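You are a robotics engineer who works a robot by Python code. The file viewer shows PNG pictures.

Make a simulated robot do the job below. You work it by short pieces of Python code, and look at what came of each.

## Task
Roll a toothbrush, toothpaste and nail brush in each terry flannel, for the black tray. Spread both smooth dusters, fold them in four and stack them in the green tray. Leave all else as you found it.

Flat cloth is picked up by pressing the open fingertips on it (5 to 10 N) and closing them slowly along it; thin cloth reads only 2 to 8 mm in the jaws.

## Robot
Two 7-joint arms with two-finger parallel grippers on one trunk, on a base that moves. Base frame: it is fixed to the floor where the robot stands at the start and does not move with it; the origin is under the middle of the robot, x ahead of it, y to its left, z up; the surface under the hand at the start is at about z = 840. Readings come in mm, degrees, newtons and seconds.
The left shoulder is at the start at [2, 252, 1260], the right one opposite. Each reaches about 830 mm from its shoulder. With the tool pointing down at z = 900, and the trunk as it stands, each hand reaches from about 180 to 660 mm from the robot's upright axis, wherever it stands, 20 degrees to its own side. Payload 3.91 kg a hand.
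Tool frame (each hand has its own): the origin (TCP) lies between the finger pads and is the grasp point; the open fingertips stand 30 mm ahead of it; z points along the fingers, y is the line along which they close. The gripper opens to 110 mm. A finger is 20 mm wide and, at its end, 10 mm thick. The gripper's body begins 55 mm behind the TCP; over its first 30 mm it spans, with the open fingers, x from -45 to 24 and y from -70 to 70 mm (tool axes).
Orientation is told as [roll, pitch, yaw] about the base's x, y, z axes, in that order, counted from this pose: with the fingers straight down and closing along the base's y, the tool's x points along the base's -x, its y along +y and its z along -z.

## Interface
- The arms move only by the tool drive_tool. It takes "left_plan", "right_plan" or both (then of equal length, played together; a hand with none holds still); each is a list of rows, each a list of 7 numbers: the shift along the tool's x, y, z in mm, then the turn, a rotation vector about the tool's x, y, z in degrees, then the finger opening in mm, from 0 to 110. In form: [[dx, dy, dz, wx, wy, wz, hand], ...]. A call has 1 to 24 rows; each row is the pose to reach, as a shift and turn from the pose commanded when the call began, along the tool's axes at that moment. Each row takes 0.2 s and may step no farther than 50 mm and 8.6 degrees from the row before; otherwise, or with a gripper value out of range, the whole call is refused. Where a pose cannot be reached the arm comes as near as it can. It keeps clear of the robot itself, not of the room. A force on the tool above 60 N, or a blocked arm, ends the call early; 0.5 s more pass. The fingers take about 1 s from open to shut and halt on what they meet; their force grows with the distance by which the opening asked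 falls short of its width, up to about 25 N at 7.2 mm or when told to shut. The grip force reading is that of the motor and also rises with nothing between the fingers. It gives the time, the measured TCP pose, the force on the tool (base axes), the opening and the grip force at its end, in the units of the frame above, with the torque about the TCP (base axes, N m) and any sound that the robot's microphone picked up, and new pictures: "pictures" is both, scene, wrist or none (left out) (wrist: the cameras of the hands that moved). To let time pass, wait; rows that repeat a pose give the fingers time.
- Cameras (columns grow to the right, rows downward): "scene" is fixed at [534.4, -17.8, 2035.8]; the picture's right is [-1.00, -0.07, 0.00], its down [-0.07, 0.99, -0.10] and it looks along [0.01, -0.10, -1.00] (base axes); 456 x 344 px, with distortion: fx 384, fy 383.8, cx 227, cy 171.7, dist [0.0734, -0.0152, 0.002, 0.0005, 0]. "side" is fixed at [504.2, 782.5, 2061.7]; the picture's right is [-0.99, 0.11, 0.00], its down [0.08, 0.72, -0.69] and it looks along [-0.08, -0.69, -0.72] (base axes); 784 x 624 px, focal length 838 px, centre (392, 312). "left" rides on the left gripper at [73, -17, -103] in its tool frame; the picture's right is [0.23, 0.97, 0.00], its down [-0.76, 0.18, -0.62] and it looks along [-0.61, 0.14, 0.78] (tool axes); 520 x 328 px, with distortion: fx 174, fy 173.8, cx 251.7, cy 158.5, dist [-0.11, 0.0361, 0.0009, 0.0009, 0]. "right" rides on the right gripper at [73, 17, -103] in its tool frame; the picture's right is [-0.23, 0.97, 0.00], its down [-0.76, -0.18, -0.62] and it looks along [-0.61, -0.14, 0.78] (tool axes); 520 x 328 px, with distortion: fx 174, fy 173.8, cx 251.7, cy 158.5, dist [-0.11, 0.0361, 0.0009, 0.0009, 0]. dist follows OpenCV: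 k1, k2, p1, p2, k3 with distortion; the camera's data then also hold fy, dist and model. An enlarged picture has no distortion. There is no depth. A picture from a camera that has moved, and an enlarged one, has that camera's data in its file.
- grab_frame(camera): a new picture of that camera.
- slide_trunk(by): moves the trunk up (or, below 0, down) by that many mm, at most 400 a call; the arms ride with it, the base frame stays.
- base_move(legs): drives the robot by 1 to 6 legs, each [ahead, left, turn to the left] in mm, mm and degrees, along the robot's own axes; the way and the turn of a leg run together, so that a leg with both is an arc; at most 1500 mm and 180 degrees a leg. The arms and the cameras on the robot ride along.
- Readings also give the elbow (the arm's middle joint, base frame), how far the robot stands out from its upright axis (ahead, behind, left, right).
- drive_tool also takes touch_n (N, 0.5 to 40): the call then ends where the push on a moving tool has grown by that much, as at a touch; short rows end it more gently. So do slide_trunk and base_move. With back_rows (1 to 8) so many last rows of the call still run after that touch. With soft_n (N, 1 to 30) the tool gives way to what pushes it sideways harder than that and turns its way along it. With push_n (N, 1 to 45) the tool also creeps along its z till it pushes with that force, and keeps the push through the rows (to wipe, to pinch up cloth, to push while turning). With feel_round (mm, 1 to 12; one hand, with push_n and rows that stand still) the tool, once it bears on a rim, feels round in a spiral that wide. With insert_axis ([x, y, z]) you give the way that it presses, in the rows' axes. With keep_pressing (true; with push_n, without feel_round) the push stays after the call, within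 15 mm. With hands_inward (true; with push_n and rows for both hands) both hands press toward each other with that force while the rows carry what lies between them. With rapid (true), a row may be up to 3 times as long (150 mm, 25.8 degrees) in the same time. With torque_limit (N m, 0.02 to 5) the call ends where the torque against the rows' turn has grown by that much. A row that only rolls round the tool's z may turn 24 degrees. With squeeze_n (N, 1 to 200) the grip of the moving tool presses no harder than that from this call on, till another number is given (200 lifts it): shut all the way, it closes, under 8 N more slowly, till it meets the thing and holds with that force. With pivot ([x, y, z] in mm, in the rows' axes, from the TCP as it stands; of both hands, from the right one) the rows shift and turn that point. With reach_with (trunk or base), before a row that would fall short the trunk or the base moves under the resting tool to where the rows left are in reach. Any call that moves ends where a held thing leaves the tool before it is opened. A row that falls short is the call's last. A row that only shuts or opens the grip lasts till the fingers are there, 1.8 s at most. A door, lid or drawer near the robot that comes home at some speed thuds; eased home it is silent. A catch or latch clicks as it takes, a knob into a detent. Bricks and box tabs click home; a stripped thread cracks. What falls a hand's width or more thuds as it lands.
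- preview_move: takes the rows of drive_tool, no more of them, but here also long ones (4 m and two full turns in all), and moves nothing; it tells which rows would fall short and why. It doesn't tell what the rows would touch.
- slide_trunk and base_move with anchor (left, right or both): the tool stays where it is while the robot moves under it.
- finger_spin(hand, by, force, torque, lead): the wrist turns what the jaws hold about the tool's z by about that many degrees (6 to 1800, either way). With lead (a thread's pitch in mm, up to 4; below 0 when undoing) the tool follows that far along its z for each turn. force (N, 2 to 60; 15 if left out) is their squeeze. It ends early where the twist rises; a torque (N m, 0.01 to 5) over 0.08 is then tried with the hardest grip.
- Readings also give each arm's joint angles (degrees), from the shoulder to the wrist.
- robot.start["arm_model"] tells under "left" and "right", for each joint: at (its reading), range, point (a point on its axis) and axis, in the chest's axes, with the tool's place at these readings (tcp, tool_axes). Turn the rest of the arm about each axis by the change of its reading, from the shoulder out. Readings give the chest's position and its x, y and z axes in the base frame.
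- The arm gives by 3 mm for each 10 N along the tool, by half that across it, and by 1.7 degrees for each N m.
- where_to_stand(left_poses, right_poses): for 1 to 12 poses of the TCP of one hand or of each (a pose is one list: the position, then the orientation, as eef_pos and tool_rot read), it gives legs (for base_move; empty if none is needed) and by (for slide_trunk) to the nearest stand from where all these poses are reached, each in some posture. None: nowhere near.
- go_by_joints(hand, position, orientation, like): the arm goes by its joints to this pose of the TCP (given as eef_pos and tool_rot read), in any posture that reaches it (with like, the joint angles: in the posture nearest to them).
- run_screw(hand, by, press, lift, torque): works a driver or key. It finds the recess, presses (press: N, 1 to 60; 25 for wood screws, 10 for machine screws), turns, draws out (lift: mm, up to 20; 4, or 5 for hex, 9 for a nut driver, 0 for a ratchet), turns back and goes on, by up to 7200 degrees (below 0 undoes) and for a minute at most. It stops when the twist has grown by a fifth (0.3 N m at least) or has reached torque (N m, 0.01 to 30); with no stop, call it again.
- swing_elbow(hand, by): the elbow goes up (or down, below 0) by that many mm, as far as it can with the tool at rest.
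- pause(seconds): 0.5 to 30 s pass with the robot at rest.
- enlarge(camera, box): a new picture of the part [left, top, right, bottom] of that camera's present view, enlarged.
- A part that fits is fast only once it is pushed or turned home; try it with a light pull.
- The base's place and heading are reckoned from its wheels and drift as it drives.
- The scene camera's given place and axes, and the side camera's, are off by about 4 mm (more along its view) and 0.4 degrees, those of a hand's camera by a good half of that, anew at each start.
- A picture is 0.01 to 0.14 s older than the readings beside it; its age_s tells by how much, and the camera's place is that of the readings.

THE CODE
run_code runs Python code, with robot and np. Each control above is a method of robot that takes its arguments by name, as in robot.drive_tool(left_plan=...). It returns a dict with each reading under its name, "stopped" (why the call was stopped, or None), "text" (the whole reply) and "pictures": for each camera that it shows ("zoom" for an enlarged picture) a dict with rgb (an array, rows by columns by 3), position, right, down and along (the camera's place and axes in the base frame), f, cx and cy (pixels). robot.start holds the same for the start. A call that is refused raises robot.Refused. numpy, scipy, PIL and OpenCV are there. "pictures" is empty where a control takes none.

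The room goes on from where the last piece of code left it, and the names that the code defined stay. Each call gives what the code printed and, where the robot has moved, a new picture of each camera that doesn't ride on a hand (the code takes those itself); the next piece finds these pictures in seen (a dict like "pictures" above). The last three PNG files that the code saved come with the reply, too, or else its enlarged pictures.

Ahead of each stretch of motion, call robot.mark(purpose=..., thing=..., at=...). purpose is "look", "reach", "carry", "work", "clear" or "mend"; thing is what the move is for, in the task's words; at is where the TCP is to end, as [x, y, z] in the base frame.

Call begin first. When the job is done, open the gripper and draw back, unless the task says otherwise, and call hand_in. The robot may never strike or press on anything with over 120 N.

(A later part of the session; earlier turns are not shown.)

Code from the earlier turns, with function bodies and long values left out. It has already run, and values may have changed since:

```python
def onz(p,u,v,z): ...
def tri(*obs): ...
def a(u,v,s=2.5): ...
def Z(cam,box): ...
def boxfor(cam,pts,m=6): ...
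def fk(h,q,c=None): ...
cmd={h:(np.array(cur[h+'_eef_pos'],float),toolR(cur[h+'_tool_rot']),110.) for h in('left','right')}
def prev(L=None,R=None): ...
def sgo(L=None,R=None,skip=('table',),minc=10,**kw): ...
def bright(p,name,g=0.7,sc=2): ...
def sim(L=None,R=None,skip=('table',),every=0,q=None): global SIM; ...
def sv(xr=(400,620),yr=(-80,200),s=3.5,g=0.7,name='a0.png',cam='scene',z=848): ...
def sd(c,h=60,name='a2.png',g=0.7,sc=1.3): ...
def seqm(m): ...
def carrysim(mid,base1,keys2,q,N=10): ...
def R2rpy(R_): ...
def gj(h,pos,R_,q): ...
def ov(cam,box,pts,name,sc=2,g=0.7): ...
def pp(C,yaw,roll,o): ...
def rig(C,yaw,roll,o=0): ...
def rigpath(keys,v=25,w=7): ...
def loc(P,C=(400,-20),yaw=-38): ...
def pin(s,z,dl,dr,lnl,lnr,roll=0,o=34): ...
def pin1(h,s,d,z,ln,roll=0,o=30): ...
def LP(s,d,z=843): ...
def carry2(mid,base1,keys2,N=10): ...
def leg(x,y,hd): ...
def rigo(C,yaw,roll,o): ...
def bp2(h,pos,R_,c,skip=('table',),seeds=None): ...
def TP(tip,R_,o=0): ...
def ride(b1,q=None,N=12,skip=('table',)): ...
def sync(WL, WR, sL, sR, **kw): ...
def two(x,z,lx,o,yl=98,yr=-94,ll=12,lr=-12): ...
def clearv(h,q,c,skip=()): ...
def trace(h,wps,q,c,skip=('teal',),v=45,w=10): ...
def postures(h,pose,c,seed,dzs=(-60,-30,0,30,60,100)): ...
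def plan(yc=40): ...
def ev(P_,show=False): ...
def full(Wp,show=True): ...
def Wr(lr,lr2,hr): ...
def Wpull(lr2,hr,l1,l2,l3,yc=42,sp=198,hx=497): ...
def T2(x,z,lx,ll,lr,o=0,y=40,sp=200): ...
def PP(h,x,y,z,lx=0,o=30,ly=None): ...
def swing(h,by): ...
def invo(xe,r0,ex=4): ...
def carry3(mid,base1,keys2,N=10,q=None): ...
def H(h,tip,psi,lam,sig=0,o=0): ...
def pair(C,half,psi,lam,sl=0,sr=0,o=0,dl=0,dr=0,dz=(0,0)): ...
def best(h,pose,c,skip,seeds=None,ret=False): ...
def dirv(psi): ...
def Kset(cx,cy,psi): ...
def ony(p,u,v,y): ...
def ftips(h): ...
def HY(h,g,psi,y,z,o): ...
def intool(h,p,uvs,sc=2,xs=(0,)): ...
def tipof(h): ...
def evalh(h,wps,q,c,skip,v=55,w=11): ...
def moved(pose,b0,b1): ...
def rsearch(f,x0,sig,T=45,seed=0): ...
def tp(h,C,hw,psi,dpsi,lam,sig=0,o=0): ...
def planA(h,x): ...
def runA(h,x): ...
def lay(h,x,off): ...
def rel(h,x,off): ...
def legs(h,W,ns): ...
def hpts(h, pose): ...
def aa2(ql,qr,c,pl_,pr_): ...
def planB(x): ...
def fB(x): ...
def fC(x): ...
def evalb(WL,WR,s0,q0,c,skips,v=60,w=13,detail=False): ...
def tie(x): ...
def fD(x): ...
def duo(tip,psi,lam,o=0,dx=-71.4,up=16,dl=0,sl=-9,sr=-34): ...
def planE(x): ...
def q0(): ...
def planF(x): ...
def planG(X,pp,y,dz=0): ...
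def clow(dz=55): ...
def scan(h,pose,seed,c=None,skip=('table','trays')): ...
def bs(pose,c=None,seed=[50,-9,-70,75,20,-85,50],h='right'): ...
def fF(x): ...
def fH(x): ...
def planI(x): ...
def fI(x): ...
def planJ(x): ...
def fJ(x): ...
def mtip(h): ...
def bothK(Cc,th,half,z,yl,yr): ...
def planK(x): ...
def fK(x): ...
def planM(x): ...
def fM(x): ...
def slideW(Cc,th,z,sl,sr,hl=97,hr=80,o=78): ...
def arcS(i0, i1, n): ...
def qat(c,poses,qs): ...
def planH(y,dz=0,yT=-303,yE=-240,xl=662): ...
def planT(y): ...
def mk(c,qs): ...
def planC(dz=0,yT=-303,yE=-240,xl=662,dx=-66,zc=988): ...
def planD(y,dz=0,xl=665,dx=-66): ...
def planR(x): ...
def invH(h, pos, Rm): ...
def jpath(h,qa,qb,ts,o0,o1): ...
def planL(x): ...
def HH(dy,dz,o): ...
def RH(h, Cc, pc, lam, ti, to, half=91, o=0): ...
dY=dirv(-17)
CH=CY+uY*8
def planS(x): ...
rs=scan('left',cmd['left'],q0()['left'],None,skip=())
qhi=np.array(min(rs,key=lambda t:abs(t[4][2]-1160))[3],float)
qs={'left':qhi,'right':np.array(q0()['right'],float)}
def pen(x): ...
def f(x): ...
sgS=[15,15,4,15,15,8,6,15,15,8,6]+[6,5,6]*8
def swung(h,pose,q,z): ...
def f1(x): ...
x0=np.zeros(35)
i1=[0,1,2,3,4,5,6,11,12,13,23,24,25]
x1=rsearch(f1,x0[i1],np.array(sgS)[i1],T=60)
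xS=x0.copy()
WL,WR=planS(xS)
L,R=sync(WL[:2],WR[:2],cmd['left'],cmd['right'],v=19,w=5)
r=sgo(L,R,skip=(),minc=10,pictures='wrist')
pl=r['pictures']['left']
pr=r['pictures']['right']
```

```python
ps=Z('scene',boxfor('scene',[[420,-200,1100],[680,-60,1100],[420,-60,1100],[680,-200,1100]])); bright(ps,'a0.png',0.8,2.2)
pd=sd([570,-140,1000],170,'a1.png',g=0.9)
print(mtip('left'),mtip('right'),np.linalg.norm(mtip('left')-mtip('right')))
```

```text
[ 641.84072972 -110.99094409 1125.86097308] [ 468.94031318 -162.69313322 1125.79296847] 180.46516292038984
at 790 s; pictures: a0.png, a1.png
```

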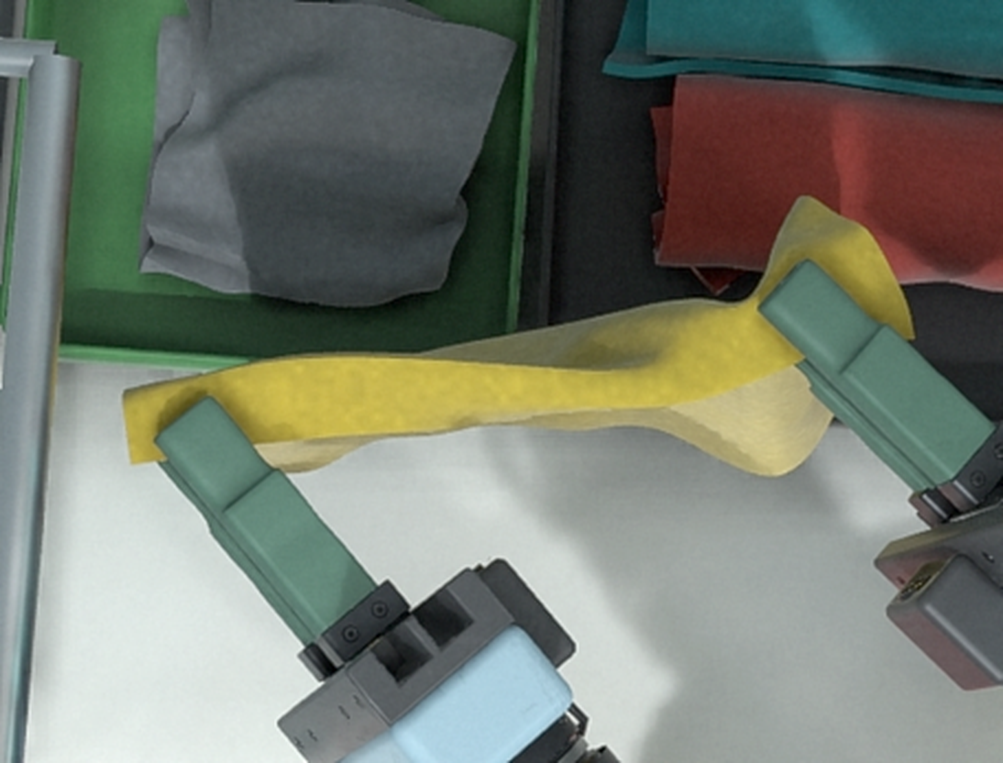

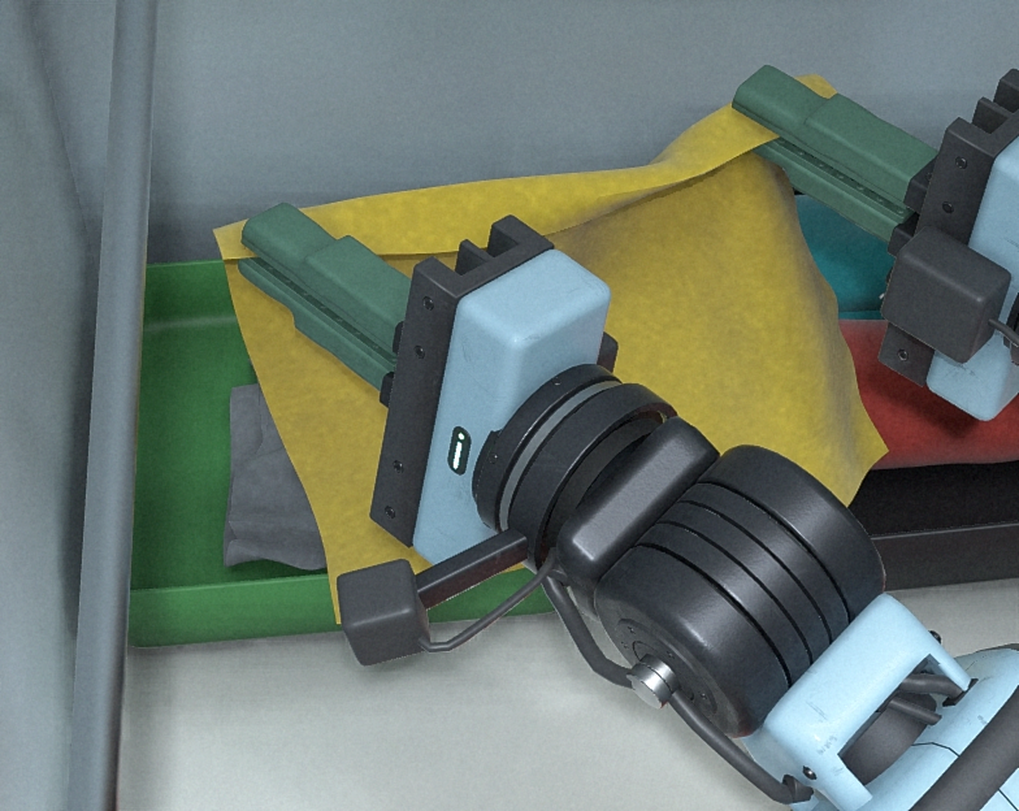

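```python
pts=[onz(ps,*a(u,v,2.2),1125) for u,v in [(131,463),(250,444),(420,426),(660,405),(805,357),(914,338)]]
print('hem length',sum(np.linalg.norm(b-a_) for a_,b in zip(pts,pts[1:])),'chord',np.linalg.norm(pts[0]-pts[-1]))
tl_=onz(ps,*a(183,419,2.2),1135); tr_=onz(ps,*a(785,287,2.2),1135); print(tl_,tr_,np.linalg.norm(tl_-tr_))
def planS2(x,half=90):
    x=np.asarray(x,float)
    B=[([590+x[0],-55+x[1],1122+x[2]],-44+x[3],-74),(CH+dY*125+[0,0,1066],-17,-62),(CH+dY*10+[0,0,953],-17,-44),(CH-dY*80+[0,0,868],-17,-31),(CH-dY*107+[0,0,856],-17,-27)]
    out={}
    for j,h in enumerate(('left','right')):
        k=x[4+9*j:13+9*j].reshape(3,3)
        K=np.array([np.interp(range(5),[0,1,4],k[:,c]) for c in range(3)]).T
        out[h]=[RH(h,np.array(b[0],float)+([-5,-2,0] if h=='right' else 0),b[1],b[2]+kk[0],kk[1],kk[2],half=half) for b,kk in zip(B,K)]
    return out['left'],out['right']
def pen2(x):
    k=np.array(x[4:]).reshape(2,3,3)
    return 0.03*np.abs(x[:4]).sum()+0.05*np.abs(k[:,:,0]).sum()+0.08*np.abs(k[:,:,1]).sum()+0.08*np.abs(k[:,:,2]).sum()+0.5*np.maximum(np.abs(k[:,:,1:])-16,0).sum()+0.5*np.maximum(np.abs(k[:,2,0])-5,0).sum()
x20=np.zeros(22); x20[[5,8,11]]=6; x20[[14,17,20]]=8
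for zE in (950,1030,1100):
    qs={'left':swung('left',cmd['left'],q0()['left'],zE),'right':np.array(q0()['right'],float)}; print(zE,qs['left'])
    WL,WR=planS2(x20); evalb(WL,WR,cmd,qs,None,(),v=45,w=10,detail=True)
```

```text
hem length 230.64247181380748 chord 229.81028813550404
[ 641.54022608 -108.16087871 1135.        ] [ 471.93343931 -158.35305684 1135.        ] 176.8776889983584
950 [  23.    1.   -6.  112.   14.  -35. -114.]
0 (0, 'self') (25, 'j2') 55 [21, -10, 1, 127, -20, -62, -109] [38, -11, -53, 106, -34, -77, -28] [115, -174, 993]
1 (4, 'self') (34, 'j2') 66 [25, -9, -2, 116, -49, -76, -90] [50, -7, -47, 85, 10, -55, -46] [151, -225, 1036]
2 (-31, 'self') (51, 'self') 69 [7, -11, -7, 126, -49, -86, -92] [36, -1, -51, 100, 12, -70, -41] [82, -219, 979]
3 (-34, 'self') (43, 'self') 70 [-8, -12, -10, 127, -49, -88, -89] [26, 3, -54, 105, 13, -75, -38] [23, -210, 950]
4 (-46, 'self') (44, 'self') 70 [-11, -12, -11, 128, -48, -91, -89] [24, 4, -54, 107, 13, -78, -37] [10, -207, 945]
1030 [ 38.  36. -40. 112. -20. -37. -43.]
0 (54, 'err') (25, 'j2') 71 [38, 40, -38, 127, -14, -81, -52] [38, -11, -53, 106, -34, -77, -28] [115, -174, 993]
1 (45, 'box up') (34, 'j2') 66 [29, 13, -19, 116, -37, -93, -71] [50, -7, -47, 85, 10, -55, -46] [151, -225, 1036]
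2 (45, 'box up') (51, 'self') 69 [11, 9, -20, 126, -39, -101, -76] [36, -1, -51, 100, 12, -70, -41] [82, -219, 979]
3 (23, 'self') (43, 'self') 70 [-2, 8, -22, 127, -38, -103, -73] [26, 3, -54, 105, 13, -75, -38] [23, -210, 950]
4 (3, 'self') (44, 'self') 70 [-6, 4, -21, 128, -40, -103, -76] [24, 4, -54, 107, 13, -78, -37] [10, -207, 945]
1100 [ 54.  46. -63. 112. -28. -45. -19.]
0 (54, 'err') (25, 'j2') 71 [57, 52, -62, 127, -9, -84, -34] [38, -11, -53, 106, -34, -77, -28] [115, -174, 993]
1 (50, 'jl') (34, 'j2') 66 [26, 2, -10, 116, -44, -85, -81] [50, -7, -47, 85, 10, -55, -46] [151, -225, 1036]
2 (26, 'self') (51, 'self') 69 [8, -1, -13, 126, -44, -94, -84] [36, -1, -51, 100, 12, -70, -41] [82, -219, 979]
3 (-9, 'self') (43, 'self') 70 [-5, -2, -16, 127, -44, -96, -81] [26, 3, -54, 105, 13, -75, -38] [23, -210, 950]
4 (-19, 'self') (44, 'self') 70 [-8, -3, -16, 128, -44, -98, -82] [24, 4, -54, 107, 13, -78, -37] [10, -207, 945]
at 790 s; pictures: none, as the robot has not moved
```

```python
res={}
for zE in (1030,1090):
    qs={'left':swung('left',cmd['left'],q0()['left'],zE),'right':np.array(q0()['right'],float)}
    def f2(x):
        if x[2]<-5: return -1e9
        WL,WR=planS2(x,89); o,q=evalb(WL,WR,cmd,qs,None,(),v=45,w=10)
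        return min(o.min(),32)+0.3*np.minimum(o,35).mean()-pen2(x)
    x20=np.zeros(22); x20[[5,8,11]]=14; x20[[14,17,20]]=6
    x2=rsearch(f2,x20,[15,15,8,6]+[5,5,6]*6,T=55); print(x2.round()); res[zE]=x2
    WL,WR=planS2(x2,89); evalb(WL,WR,cmd,qs,None,(),v=25,w=6,detail=True)
```

```text
evals 193 score 32.4
[-24. -23.  -1.   5.   3.  12.   3.   1.  16.   2.   1.  19.   3.  -3.
   9.   0.  -3.  11.  -4.  -1.   3.  -2.]
0 (54, 'err') (39, 'self') 87 [42, 37, -41, 130, -10, -89, -56] [38, -2, -53, 113, -28, -73, -29] [91, -219, 985]
1 (54, 'err') (49, 'frame up') 88 [40, 38, -36, 121, -8, -100, -52] [53, -5, -52, 85, 6, -55, -42] [154, -236, 1043]
2 (36, 'box up') (46, 'frame up') 93 [12, 16, -17, 130, -20, -103, -75] [39, 2, -56, 100, 11, -67, -39] [83, -238, 986]
3 (43, 'jl') (45, 'black hand') 108 [-2, 15, -19, 132, -18, -103, -72] [28, 7, -58, 105, 15, -70, -37] [22, -235, 955]
4 (37, 'jl') (35, 'black hand') 121 [-5, 15, -19, 134, -16, -105, -73] [26, 9, -57, 108, 19, -70, -37] [3, -238, 950]
evals 409 score 38.1
[ 0.  6. -5.  0.  2. 11.  1.  0. 13. -1.  1.  7. -1. -2.  5. -2.  2.  2.
 -0.  0.  2. -1.]
0 (54, 'err') (35, 'self') 89 [57, 55, -60, 129, -2, -79, -36] [38, -8, -56, 107, -34, -73, -28] [108, -190, 990]
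1 (47, 'jl') (34, 'frame up') 95 [56, 47, -59, 120, 0, -103, -31] [53, -3, -50, 85, 20, -51, -47] [150, -251, 1045]
2 (45, 'jl') (34, 'frame up') 97 [88, 48, -113, 128, 29, -103, 6] [39, 3, -54, 100, 20, -64, -40] [80, -249, 987]
3 (44, 'jl') (37, 'frame up') 91 [79, 43, -118, 128, 33, -103, 14] [29, 8, -57, 105, 20, -68, -37] [21, -242, 957]
4 (46, 'jl') (35, 'black hand') 85 [80, 39, -121, 128, 38, -103, 18] [27, 9, -58, 108, 21, -70, -36] [6, -242, 952]
at 790 s; pictures: none, as the robot has not moved
```

```python
def evalq(WL,WR,s0,qs,skips=(),v=45,w=10):
    s=dict(s0); q=qs; O=[]; Q=[]
    for wl,wr in zip(WL,WR):
        o,q=evalb([wl],[wr],s,q,None,skips,v=v,w=w); s={'left':wl,'right':wr}; O.append(o[0]); Q.append(np.r_[q['left'],q['right']])
    return np.array(O),np.array(Q)
qs={'left':swung('left',cmd['left'],q0()['left'],1090),'right':np.array(q0()['right'],float)}
def f2(x):
    if x[2]<-5: return -1e9
    WL,WR=planS2(x,89); o,Q=evalq(WL,WR,cmd,qs)
    return min(o.min(),32)+0.3*np.minimum(o,35).mean()-pen2(x)-0.6*np.maximum(0,-97-Q[:,5]).sum()
x20=res[1090].copy(); x20[[4,7]]=[10,14]; x20[[5,8,11]]=[12,15,12]; x20[10]=5
x2=rsearch(f2,x20,[15,15,8,6]+[5,5,6]*6,T=100); print(x2.round())
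WL,WR=planS2(x2,89); evalb(WL,WR,cmd,qs,None,(),v=25,w=6,detail=True)
for wl,wr in zip(WL,WR): print(invH('left',*wl[:2]),invH('right',*wr[:2]))
```

```text
evals 714 score 38.5
[-4. -0.  1. -0. 14.  2.  1.  4.  5. -2.  2. 12.  0.  2.  3.  1.  0.  3.
  0.  1.  3.  1.]
0 (54, 'err') (34, 'self') 71 [63, 47, -61, 126, 5, -96, -45] [38, -8, -53, 109, -28, -74, -28] [107, -191, 989]
1 (46, 'jl') (37, 'frame up') 69 [107, 42, -121, 115, 32, -101, 6] [53, -3, -50, 85, 17, -50, -45] [148, -248, 1042]
2 (49, 'jl') (37, 'frame up') 75 [97, 42, -122, 125, 38, -102, 13] [39, 3, -54, 100, 18, -64, -39] [79, -245, 985]
3 (53, 'jl') (42, 'black hand') 84 [86, 40, -125, 128, 39, -98, 17] [29, 7, -57, 105, 19, -69, -35] [22, -237, 956]
4 (50, 'err') (40, 'black hand') 95 [85, 41, -125, 130, 40, -95, 17] [26, 8, -57, 107, 20, -72, -34] [9, -235, 951]
(array([ 648.,    9., 1123.]), array([-71., -52., -52.])) (array([ 519., -121., 1123.]), array([-80., -64., -59.]))
(array([ 673.,   68., 1066.]), array([-39., -53., -45.])) (array([ 616., -104., 1066.]), array([-43., -55., -48.]))
(array([563., 102., 953.]), array([-34., -36., -35.])) (array([506., -70., 953.]), array([-35., -38., -38.]))
(array([477., 128., 868.]), array([-33., -23., -29.])) (array([420., -44., 868.]), array([-33., -26., -33.]))
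(array([451., 136., 856.]), array([-33., -19., -26.])) (array([394., -36., 856.]), array([-33., -22., -32.]))
at 790 s; pictures: none, as the robot has not moved
```

```python
robot.mark(purpose='carry',thing='yellow duster',at=WL[1][0].round().tolist())
r=swing('left',143)
evalb(WL,WR,cmd,q0(),None,(),v=25,w=6,detail=True)
L,R=sync(WL[:2],WR[:2],cmd['left'],cmd['right'],v=22,w=5); print(len(L))
r=sgo(L,R,skip=(),minc=10,pictures='wrist')
pl=r['pictures']['left']; pr=r['pictures']['right']
bright(pl,'a1.png',0.8,2); bright(pr,'a2.png',0.8,2)
sd([640,-20,950],190,'a0.png',g=0.9)
```

```text
t=792.8 stop=None
 l p=[621.7, -89.2, 1123.6] rpy=[93.4, 15.9, -135.5] w=1.8 gf=15.0 F=[0.3, -0.5, 0.2] q=[51, 45, -59, 113, -27, -44, -23] el=[465, 355, 1089] clr=[(79, 'brail', 'hand'), (126, 'bwall', 'hand')]
 r p=[446.1, -143.6, 1121.5] rpy=[-98.2, -11.5, 51.9] w=2.0 gf=15.8 F=[-0.7, 0.8, -0.1] q=[35, -3, -64, 105, -66, -79, -16] el=[80, -201, 974] clr=[(79, 'frame', 'up'), (90, 'black', 'fore')] ['stops so far: 3']
tool moved [-1.7 -0.8  0.2]
0 (54, 'err') (34, 'self') 71 [63, 47, -60, 126, 4, -96, -46] [38, -8, -53, 109, -28, -74, -28] [107, -191, 990]
1 (46, 'jl') (37, 'frame up') 69 [103, 43, -115, 115, 29, -103, 3] [53, -3, -50, 85, 17, -50, -45] [148, -248, 1042]
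2 (43, 'jl') (37, 'frame up') 75 [94, 43, -119, 125, 37, -103, 10] [39, 3, -54, 100, 18, -64, -39] [79, -245, 985]
3 (46, 'jl') (42, 'black hand') 84 [83, 42, -121, 128, 38, -99, 15] [29, 7, -57, 105, 19, -69, -35] [22, -237, 956]
4 (50, 'err') (40, 'black hand') 95 [82, 43, -122, 130, 38, -97, 15] [26, 8, -57, 107, 20, -72, -34] [9, -235, 951]
15
sim left {'c': (67, 'brail', 'hand', 12), 's': 180, 'e': 0} [ 103.   43. -115.  115.   29. -103.    3.] [ 521.  310. 1273.]
sim right {'c': (32, 'frame', 'up', 14), 's': 39, 'e': 0} [ 53.  -3. -50.  85.  17. -50. -45.] [ 148. -248. 1042.]
sim arm-arm 34
preview: every row is in reach
t=797.3 stop=None
 l p=[647.0, 61.8, 1078.6] rpy=[61.7, 25.2, -90.3] w=1.8 gf=15.2 F=[-0.3, -0.4, 0.3] q=[58, 42, -59, 114, -3, -111, -33] el=[479, 328, 1103] clr=[(67, 'brail', 'hand'), (126, 'bwall', 'hand')]
 r p=[588.5, -108.7, 1076.9] rpy=[-64.9, -24.9, 89.3] w=2.0 gf=15.8 F=[-0.2, 0.4, 0.2] q=[52, -4, -50, 85, 17, -50, -46] el=[147, -246, 1041] clr=[(34, 'frame', 'up'), (52, 'rwall', 'up')] ["left joints allow a turn about the tool's z of: [190.0, -250.0]", "right joints allow a turn about the tool's z of: [40.0, -260.0]", 'stops so far: 3']
at 798 s; pictures: scene, side, a1.png, a2.png, a0.png
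```

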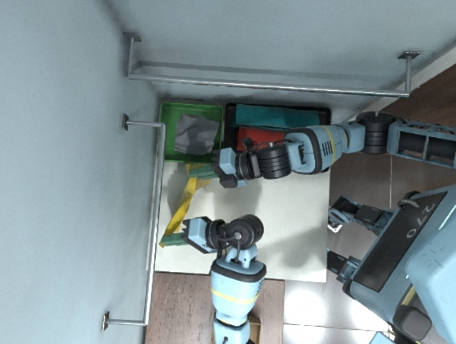

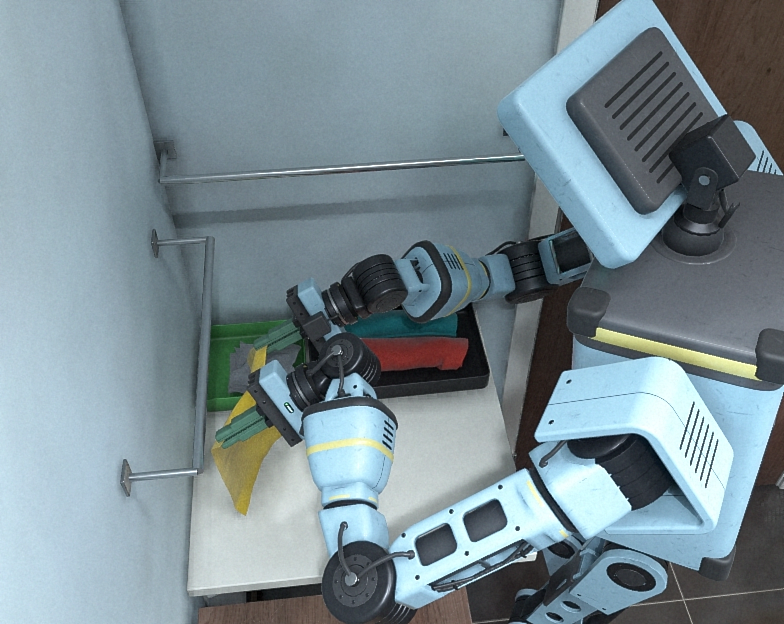

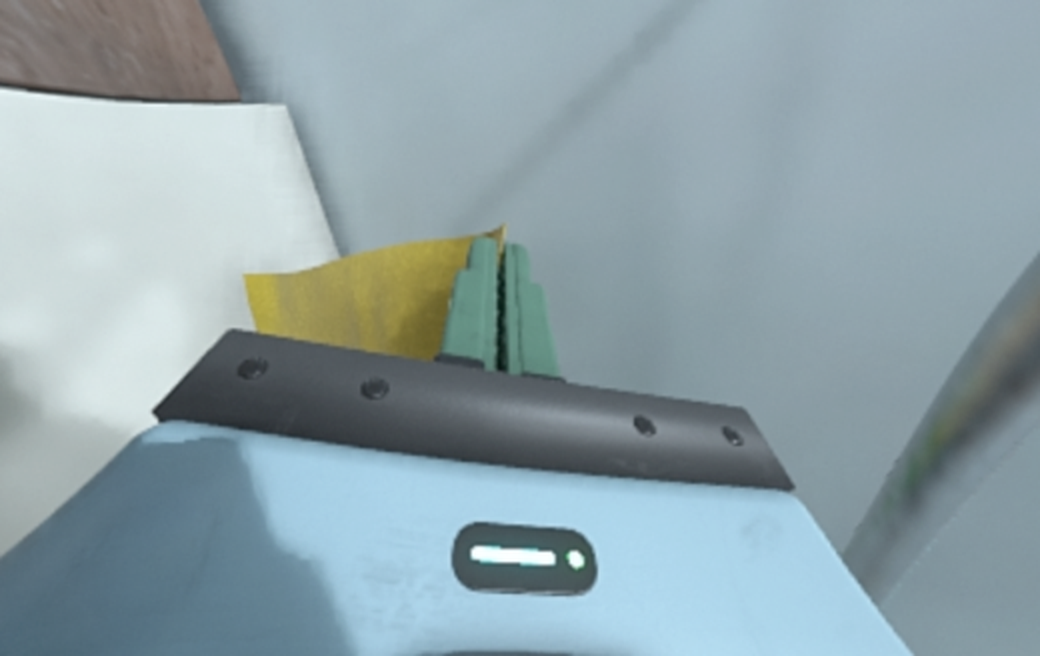

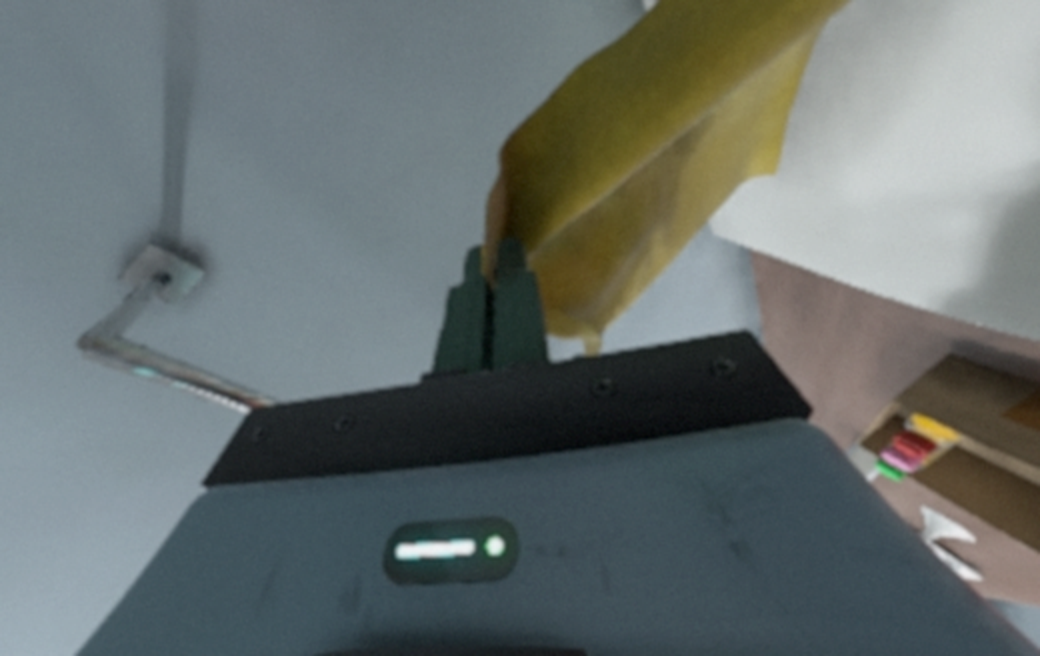

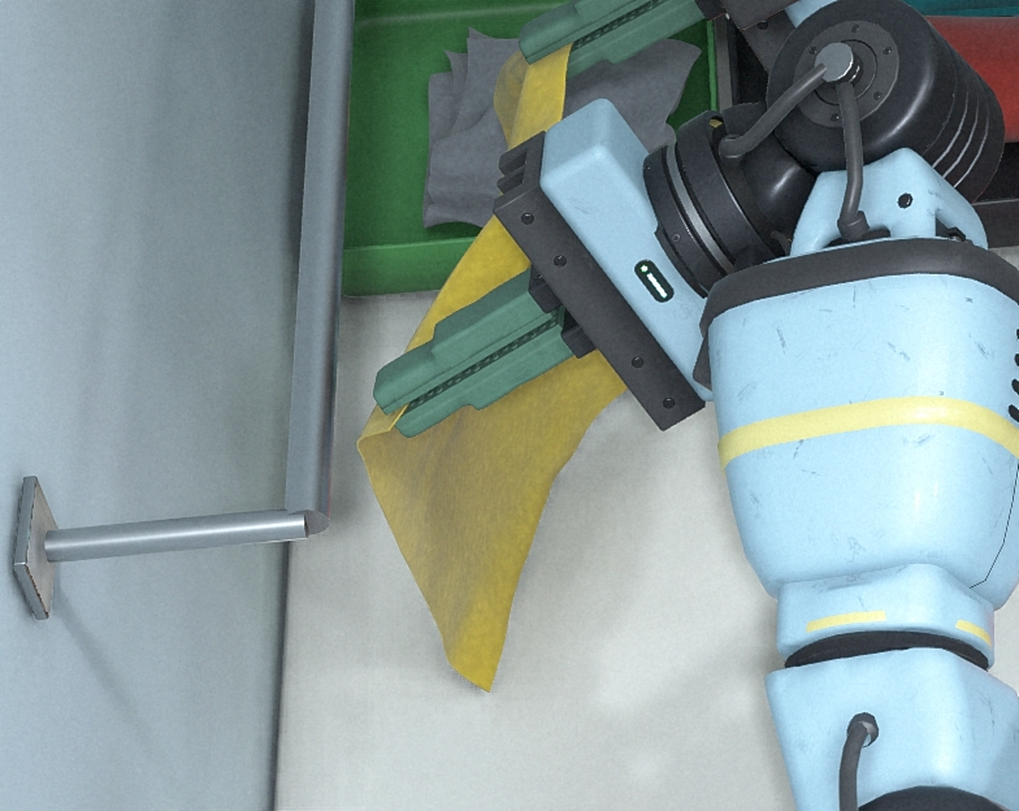

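```python
pd=sd([640,-20,950],190,'a0.png',g=0.9)
print(tri((pd,*a(490,691,1.3)),(pl,*a(244,274,2))), tri((pd,*a(490,691,1.3)),(pr,*a(776,174,2))))
ps=Z('scene',boxfor('scene',[[540,-170,950],[720,110,950],[540,110,950],[720,-170,950]])); bright(ps,'a1.png',0.8,2.2)
zr=Z('right',[240,0,450,180]); bright(zr,'a2.png',0.6,2)
L,R=sync(WL[2:],WR[2:],cmd['left'],cmd['right'],v=22,w=5); print(len(L)); print(prev(L,R)); q=sim(L,R,(),every=3)
```

```text
(array([663.3,  62.3, 841.4]), [1.4, 1.4]) (array([665.4,  60.4, 840.7]), [0.9, 0.9])
15
preview: every row is in reach
every row is in reach
0 left [  38.   28.  -35.  117.  -21. -108.  -55.] [ 414.  301. 1015.] (57, 'box', 'up')
0 right [ 50.  -3. -50.  88.  17. -53. -45.] [ 138. -246. 1031.] (34, 'frame', 'up')
3 left [  25.   19.  -26.  122.  -28. -108.  -66.] [345. 290. 965.] (28, 'box', 'up')
3 right [ 44.   0. -52.  95.  17. -59. -42.] [ 109. -245. 1006.] (35, 'frame', 'up')
6 left [  15.   13.  -22.  125.  -32. -108.  -72.] [285. 292. 940.] (64, 'box', 'up')
6 right [ 38.   3. -53. 100.  18. -64. -39.] [  78. -243.  984.] (37, 'frame', 'up')
9 left [   8.   12.  -22.  127.  -31. -108.  -72.] [247. 309. 933.] (94, 'table', 'fore')
9 right [ 33.   5. -55. 103.  18. -67. -37.] [  50. -239.  968.] (43, 'frame', 'up')
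12 left [   1.   12.  -23.  128.  -29. -108.  -71.] [213. 328. 931.] (65, 'table', 'hand')
12 right [ 28.   7. -56. 105.  19. -69. -36.] [  21. -235.  955.] (27, 'black', 'hand')
sim left {'c': (27, 'box', 'up', 2), 's': 31, 'e': 0.3} [  -3.   11.  -21.  130.  -26. -108.  -73.] [192. 336. 931.]
sim right {'c': (25, 'black', 'hand', 14), 's': 68, 'e': 0.2} [ 26.   8. -57. 107.  20. -72. -34.] [   8. -233.  951.]
sim arm-arm 43
at 800 s; pictures: scene, side, a0.png, a1.png, a2.png
```

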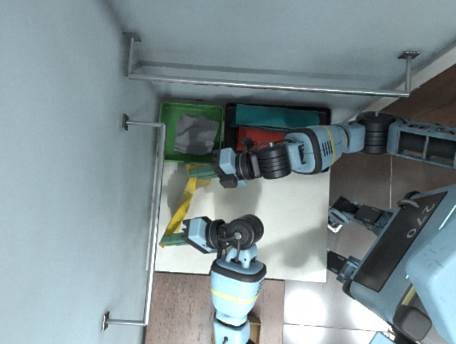

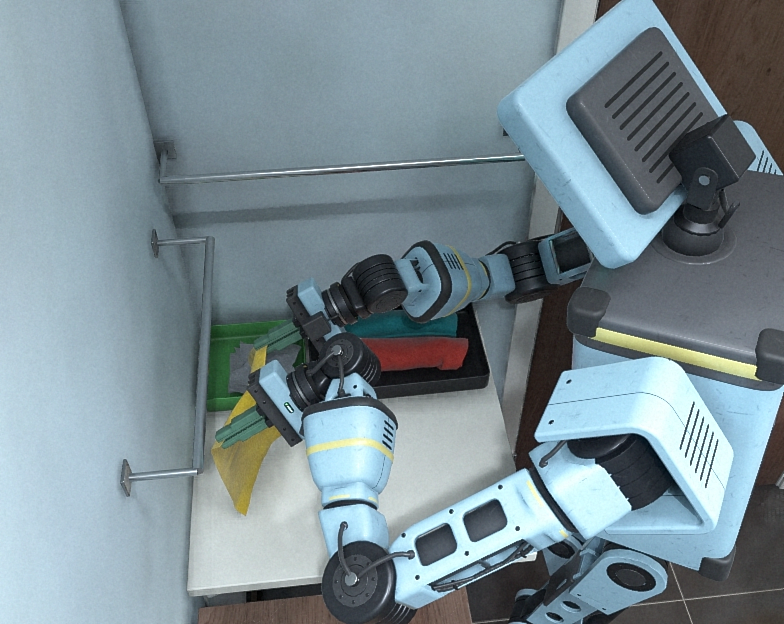

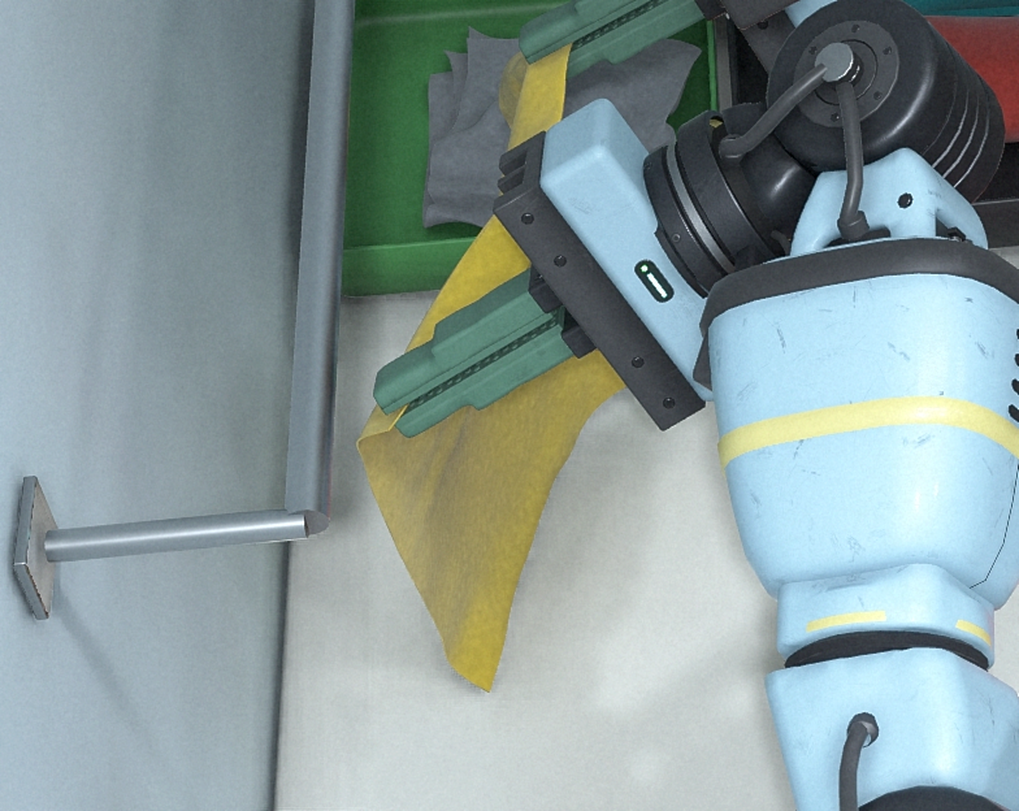

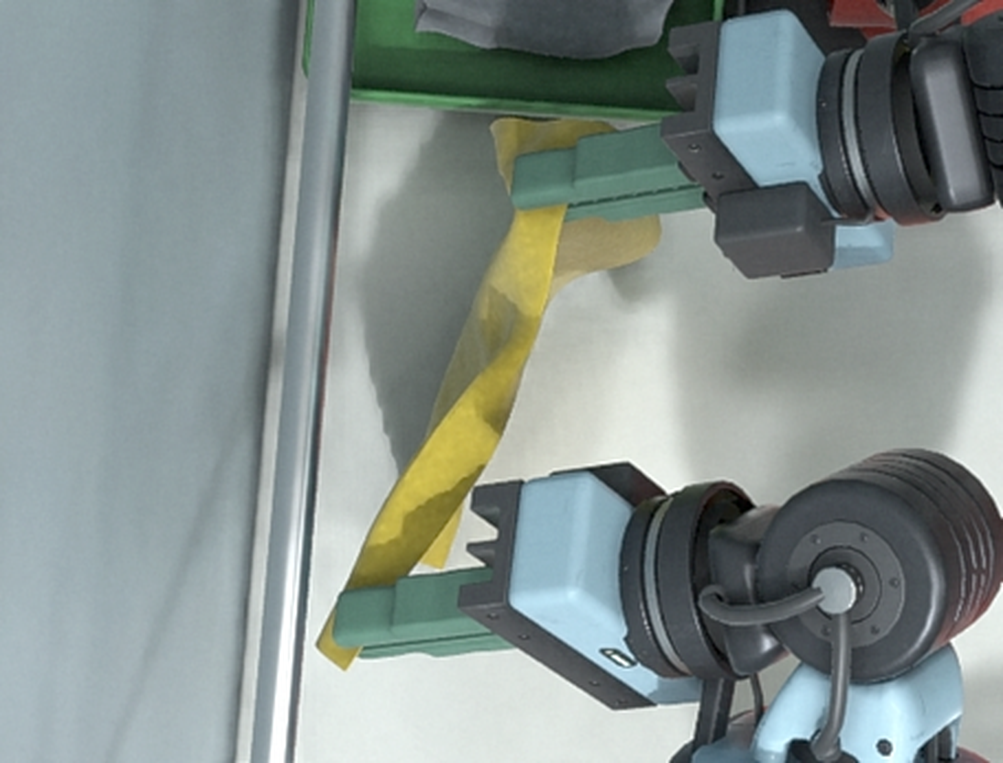

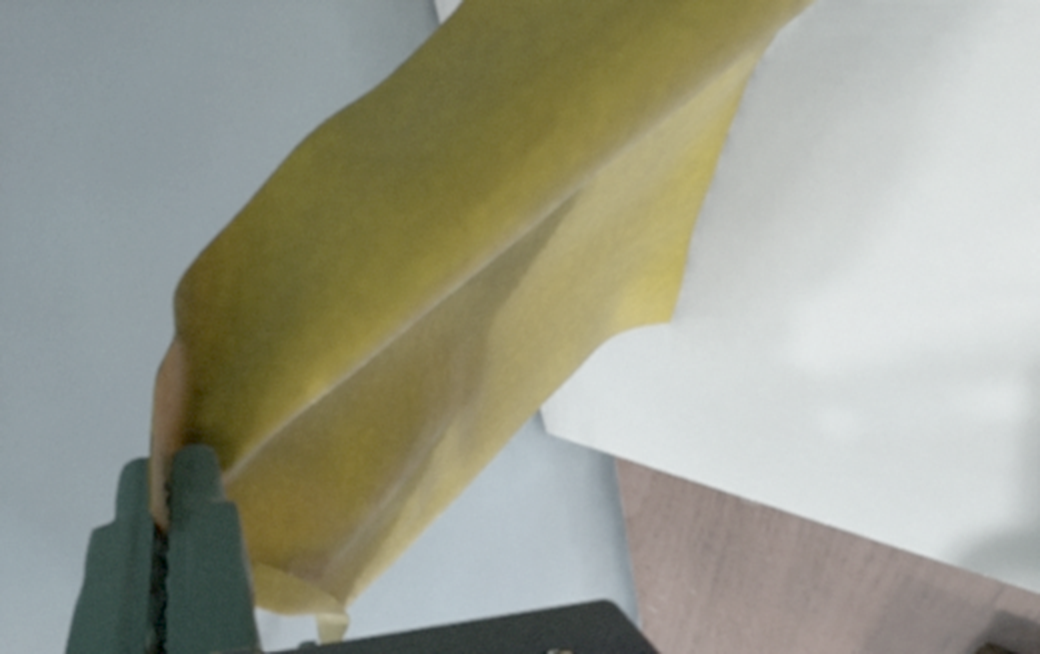

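```python
def layY(P):
    # P: list of (s,z,lam,(dl,ti,to)L,(dl,ti,to)R)
    WL=[RH('left',CH+dY*s+[0,0,z],-17,lam+l[0],l[1],l[2],half=89) for s,z,lam,l,r_ in P]
    WR=[RH('right',CH+dY*s+[-5,-2,z],-17,lam+r_[0],r_[1],r_[2],half=89) for s,z,lam,l,r_ in P]
    return WL,WR
PY=[(128,1088,-60,(4,5,-2),(0,3,0)),(100,1072,-58,(4,6,-2),(0,3,0)),(55,1040,-52,(4,7,-1),(0,3,0)),(-10,960,-43,(3,9,-1),(0,3,0)),(-92,872,-31,(2,11,0),(1,3,1)),(-120,856,-27,(2,12,0),(1,3,1))]
WL,WR=layY(PY)
for zE in(1200,1250):
    qs={'left':swung('left',cmd['left'],q0()['left'],zE),'right':np.array(q0()['right'],float)}; print(zE,qs['left'],fk('left',qs['left'],None)[0][3].round())
    evalb(WL,WR,cmd,qs,None,(),v=25,w=6,detail=True)
```

```text
1200 [  83.   47.  -91.  115.   16. -109.  -12.] [ 512.  332. 1199.]
0 (21, 'jl') (35, 'frame up') 76 [85, 47, -89, 115, 20, -109, -15] [55, -4, -49, 85, 20, -54, -46] [159, -250, 1056]
1 (22, 'jl') (34, 'frame up') 78 [92, 48, -99, 120, 27, -109, -7] [52, -2, -50, 91, 19, -58, -44] [143, -251, 1038]
2 (23, 'jl') (33, 'frame up') 81 [96, 48, -107, 126, 34, -109, -1] [47, 0, -51, 99, 19, -64, -41] [119, -252, 1017]
3 (23, 'jl') (34, 'frame up') 85 [87, 47, -110, 130, 34, -108, 6] [37, 4, -54, 105, 18, -67, -38] [70, -247, 981]
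4 (30, 'jl') (41, 'frame up') 92 [77, 45, -114, 131, 33, -103, 11] [27, 8, -57, 108, 19, -71, -34] [14, -237, 954]
5 (45, 'jl') (41, 'black hand') 99 [74, 45, -115, 132, 34, -102, 12] [25, 9, -57, 109, 19, -73, -33] [-1, -235, 949]
1250 [  96.   45. -107.  115.   25. -105.   -2.] [ 520.  318. 1247.]
0 (38, 'jl') (35, 'frame up') 76 [99, 46, -105, 115, 29, -105, -6] [55, -4, -49, 85, 20, -54, -46] [159, -250, 1056]
1 (38, 'jl') (34, 'frame up') 78 [103, 46, -112, 120, 33, -105, 0] [52, -2, -50, 91, 19, -58, -44] [143, -251, 1038]
2 (39, 'jl') (33, 'frame up') 81 [104, 45, -117, 126, 39, -105, 5] [47, 0, -51, 99, 19, -64, -41] [119, -252, 1017]
3 (40, 'jl') (34, 'frame up') 85 [95, 45, -120, 130, 38, -103, 12] [37, 4, -54, 105, 18, -67, -38] [70, -247, 981]
4 (46, 'jl') (41, 'frame up') 92 [84, 42, -123, 131, 37, -99, 17] [27, 8, -57, 108, 19, -71, -34] [14, -237, 954]
5 (45, 'jl') (41, 'black hand') 99 [82, 42, -124, 132, 37, -98, 18] [25, 9, -57, 109, 19, -73, -33] [-1, -235, 949]
at 800 s; pictures: none, as the robot has not moved
```

```python
robot.mark(purpose='work',thing='yellow duster',at=WL[3][0].round().tolist())
c0=cmd['left']; r=swing('left',140); cmd['left']=c0
L,R=sync(WL[:4],WR[:4],cmd['left'],cmd['right'],v=18,w=5); print(len(L))
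r=sgo(L,R,skip=(),minc=10,pictures='wrist')
pl=r['pictures']['left']; pr=r['pictures']['right']
bright(pr,'a2.png',0.8,2)
sv((400,740),(-180,190),2.6,name='a0.png',z=842); sd([590,0,880],190,'a1.png',g=0.9)
```

```text
t=801.8 stop=None
 l p=[647.0, 62.1, 1078.7] rpy=[61.7, 24.9, -90.3] w=1.8 gf=15.1 F=[0.1, -0.3, -0.3] q=[95, 46, -105, 115, 24, -106, -3] el=[520, 320, 1242] clr=[(67, 'brail', 'hand'), (125, 'bwall', 'hand')]
 r p=[588.6, -108.6, 1077.3] rpy=[-64.9, -24.9, 89.3] w=2.0 gf=15.2 F=[-0.2, 0.4, 0.1] q=[52, -4, -50, 85, 17, -50, -46] el=[148, -247, 1040] clr=[(33, 'frame', 'up'), (51, 'rwall', 'up')] ['stops so far: 3']
tool moved [ 0.6 -0.3 -0.2]
13
sim left {'c': (47, 'brail', 'hand', 1), 's': 147, 'e': 0} [  95.   45. -119.  130.   37. -104.   11.] [ 519.  320. 1234.]
sim right {'c': (28, 'frame', 'up', 4), 's': 76, 'e': 0.3} [ 37.   4. -54. 105.  17. -68. -38.] [  71. -247.  980.]
sim arm-arm 43
preview: every row is in reach
t=805.2 stop=None
 l p=[523.0, 101.2, 979.8] rpy=[39.8, 26.2, -103.9] w=1.8 gf=15.0 F=[-0.2, -0.6, 0.1] q=[85, 48, -107, 130, 32, -108, 5] el=[511, 338, 1199] clr=[(130, 'brail', 'up'), (185, 'bwall', 'up')]
 r p=[464.0, -71.4, 978.6] rpy=[-44.5, -28.6, 80.4] w=2.0 gf=15.6 F=[-0.2, 0.5, 0.1] q=[38, 4, -54, 105, 18, -67, -38] el=[70, -249, 982] clr=[(31, 'frame', 'up'), (49, 'rwall', 'up')] ["left joints allow a turn about the tool's z of: [200.0, -180.0]", "right joints allow a turn about the tool's z of: [40.0, -260.0]", 'stops so far: 3']
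at 805 s; pictures: scene, side, a2.png, a0.png, a1.png
```

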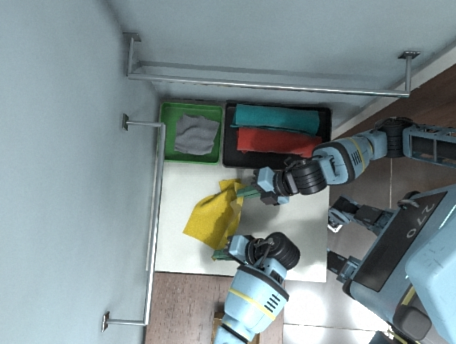

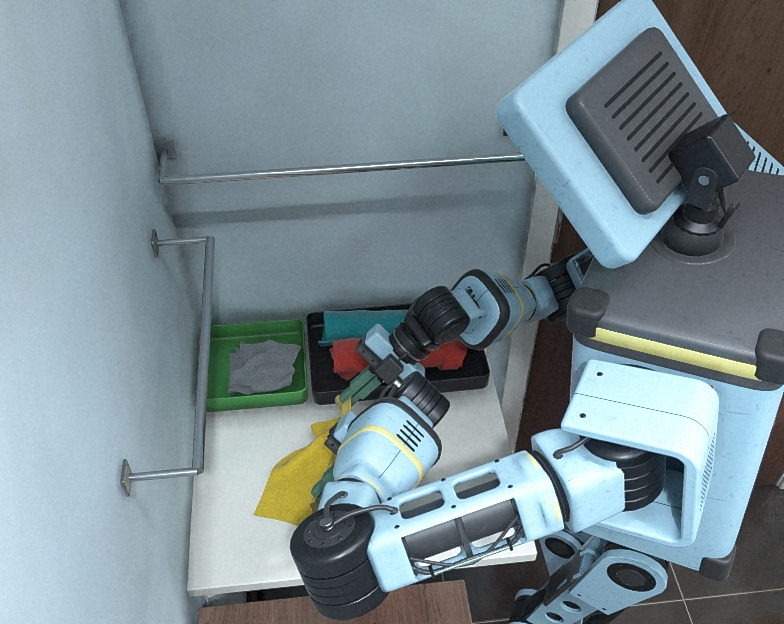

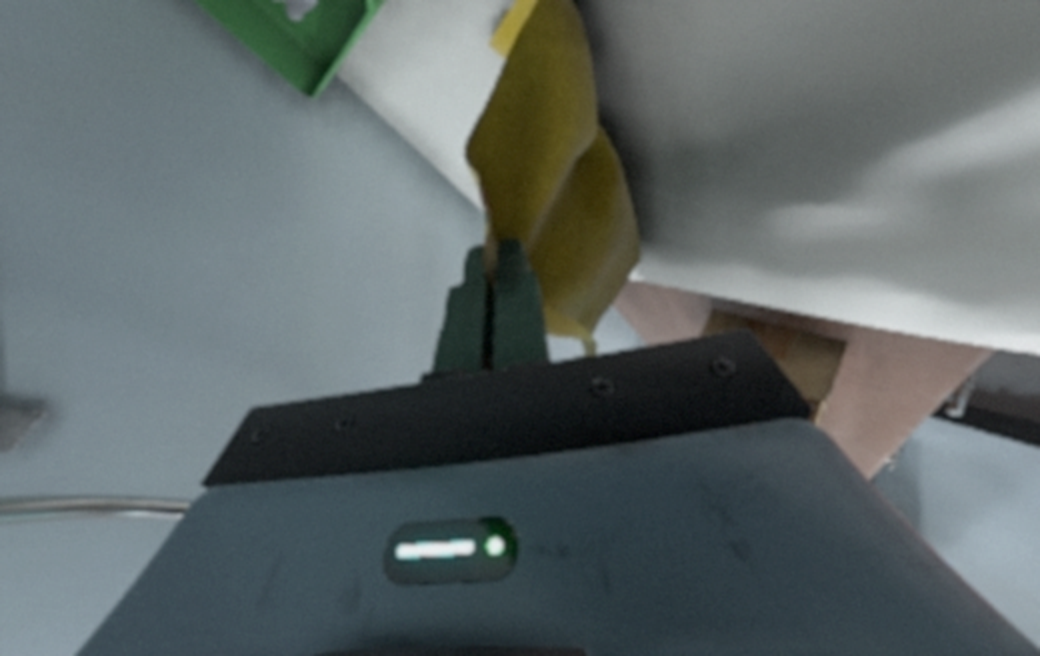

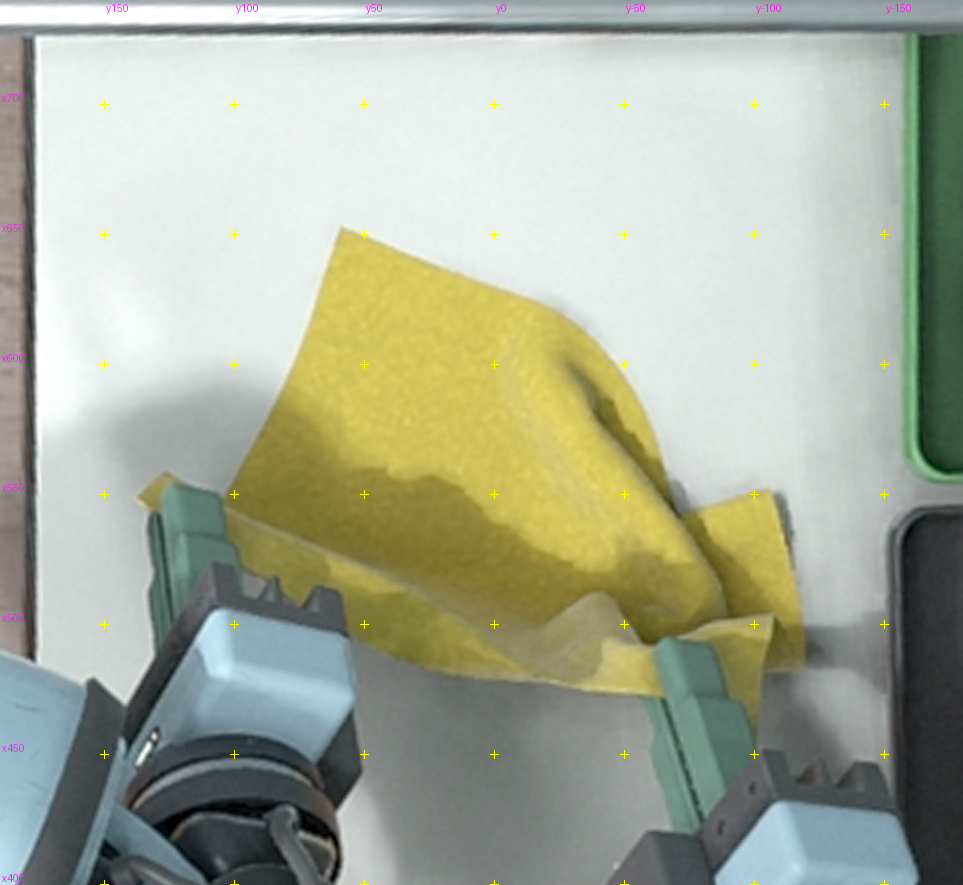

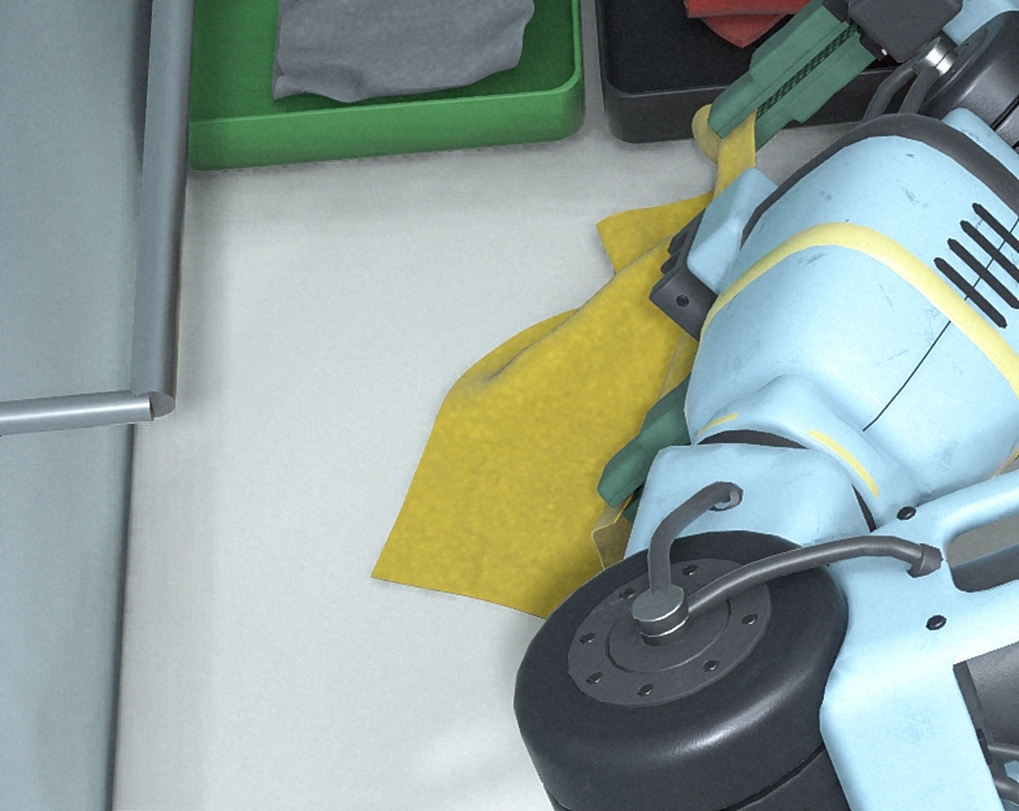

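```python
PY=[(-60,912,-36,(3,10,0),(0,3,0)),(-105,870,-30,(2,11,0),(1,3,1)),(-132,856,-27,(2,12,0),(1,3,1))]
WL,WR=layY(PY)
evalb(WL,WR,cmd,q0(),None,(),v=25,w=6,detail=True)
robot.mark(purpose='work',thing='yellow duster',at=WL[-1][0].round().tolist())
L,R=sync(WL,WR,cmd['left'],cmd['right'],v=18,w=5); print(len(L))
r=sgo(L,R,skip=(),minc=10,pictures='wrist')
pl=r['pictures']['left']; pr=r['pictures']['right']
bright(pr,'a2.png',0.8,2)
sv((360,700),(-180,190),2.6,name='a0.png',z=842); sd([540,0,850],190,'a1.png',g=0.9)
```

```text
0 (25, 'jl') (38, 'frame up') 92 [79, 47, -110, 132, 34, -107, 7] [32, 7, -56, 108, 18, -70, -35] [37, -245, 964]
1 (32, 'jl') (47, 'black hand') 95 [73, 45, -112, 132, 32, -105, 11] [27, 9, -57, 109, 18, -72, -33] [8, -239, 952]
2 (39, 'jl') (43, 'black hand') 99 [71, 45, -113, 134, 32, -104, 12] [24, 10, -58, 112, 18, -73, -32] [-9, -237, 947]
10
sim left {'c': (60, 'table', 'hand', 9), 's': 78, 'e': 0.3} [  71.   45. -113.  134.   32. -104.   12.] [ 494.  336. 1138.]
sim right {'c': (28, 'black', 'hand', 9), 's': 58, 'e': 0.3} [ 24.  10. -58. 112.  18. -73. -32.] [  -9. -237.  947.]
sim arm-arm 58
preview: every row is in reach
t=807.9 stop=None
 l p=[412.1, 136.8, 881.2] rpy=[21.8, 23.8, -113.8] w=1.8 gf=15.1 F=[0.2, -0.5, 0.6] q=[71, 45, -112, 134, 32, -104, 12] el=[494, 336, 1137] clr=[(120, 'counter', 'hand'), (127, 'box', 'hand')]
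 r p=[352.4, -38.1, 879.5] rpy=[-24.6, -29.6, 70.1] w=2.0 gf=15.6 F=[-0.9, 0.3, 0.3] q=[24, 11, -59, 112, 19, -73, -32] el=[-8, -240, 947] clr=[(27, 'black', 'hand'), (31, 'trays', 'hand')] ["left joints allow a turn about the tool's z of: [210.0, -190.0]", "right joints allow a turn about the tool's z of: [40.0, -260.0]", 'stops so far: 3']
at 808 s; pictures: scene, side, a2.png, a0.png, a1.png
```

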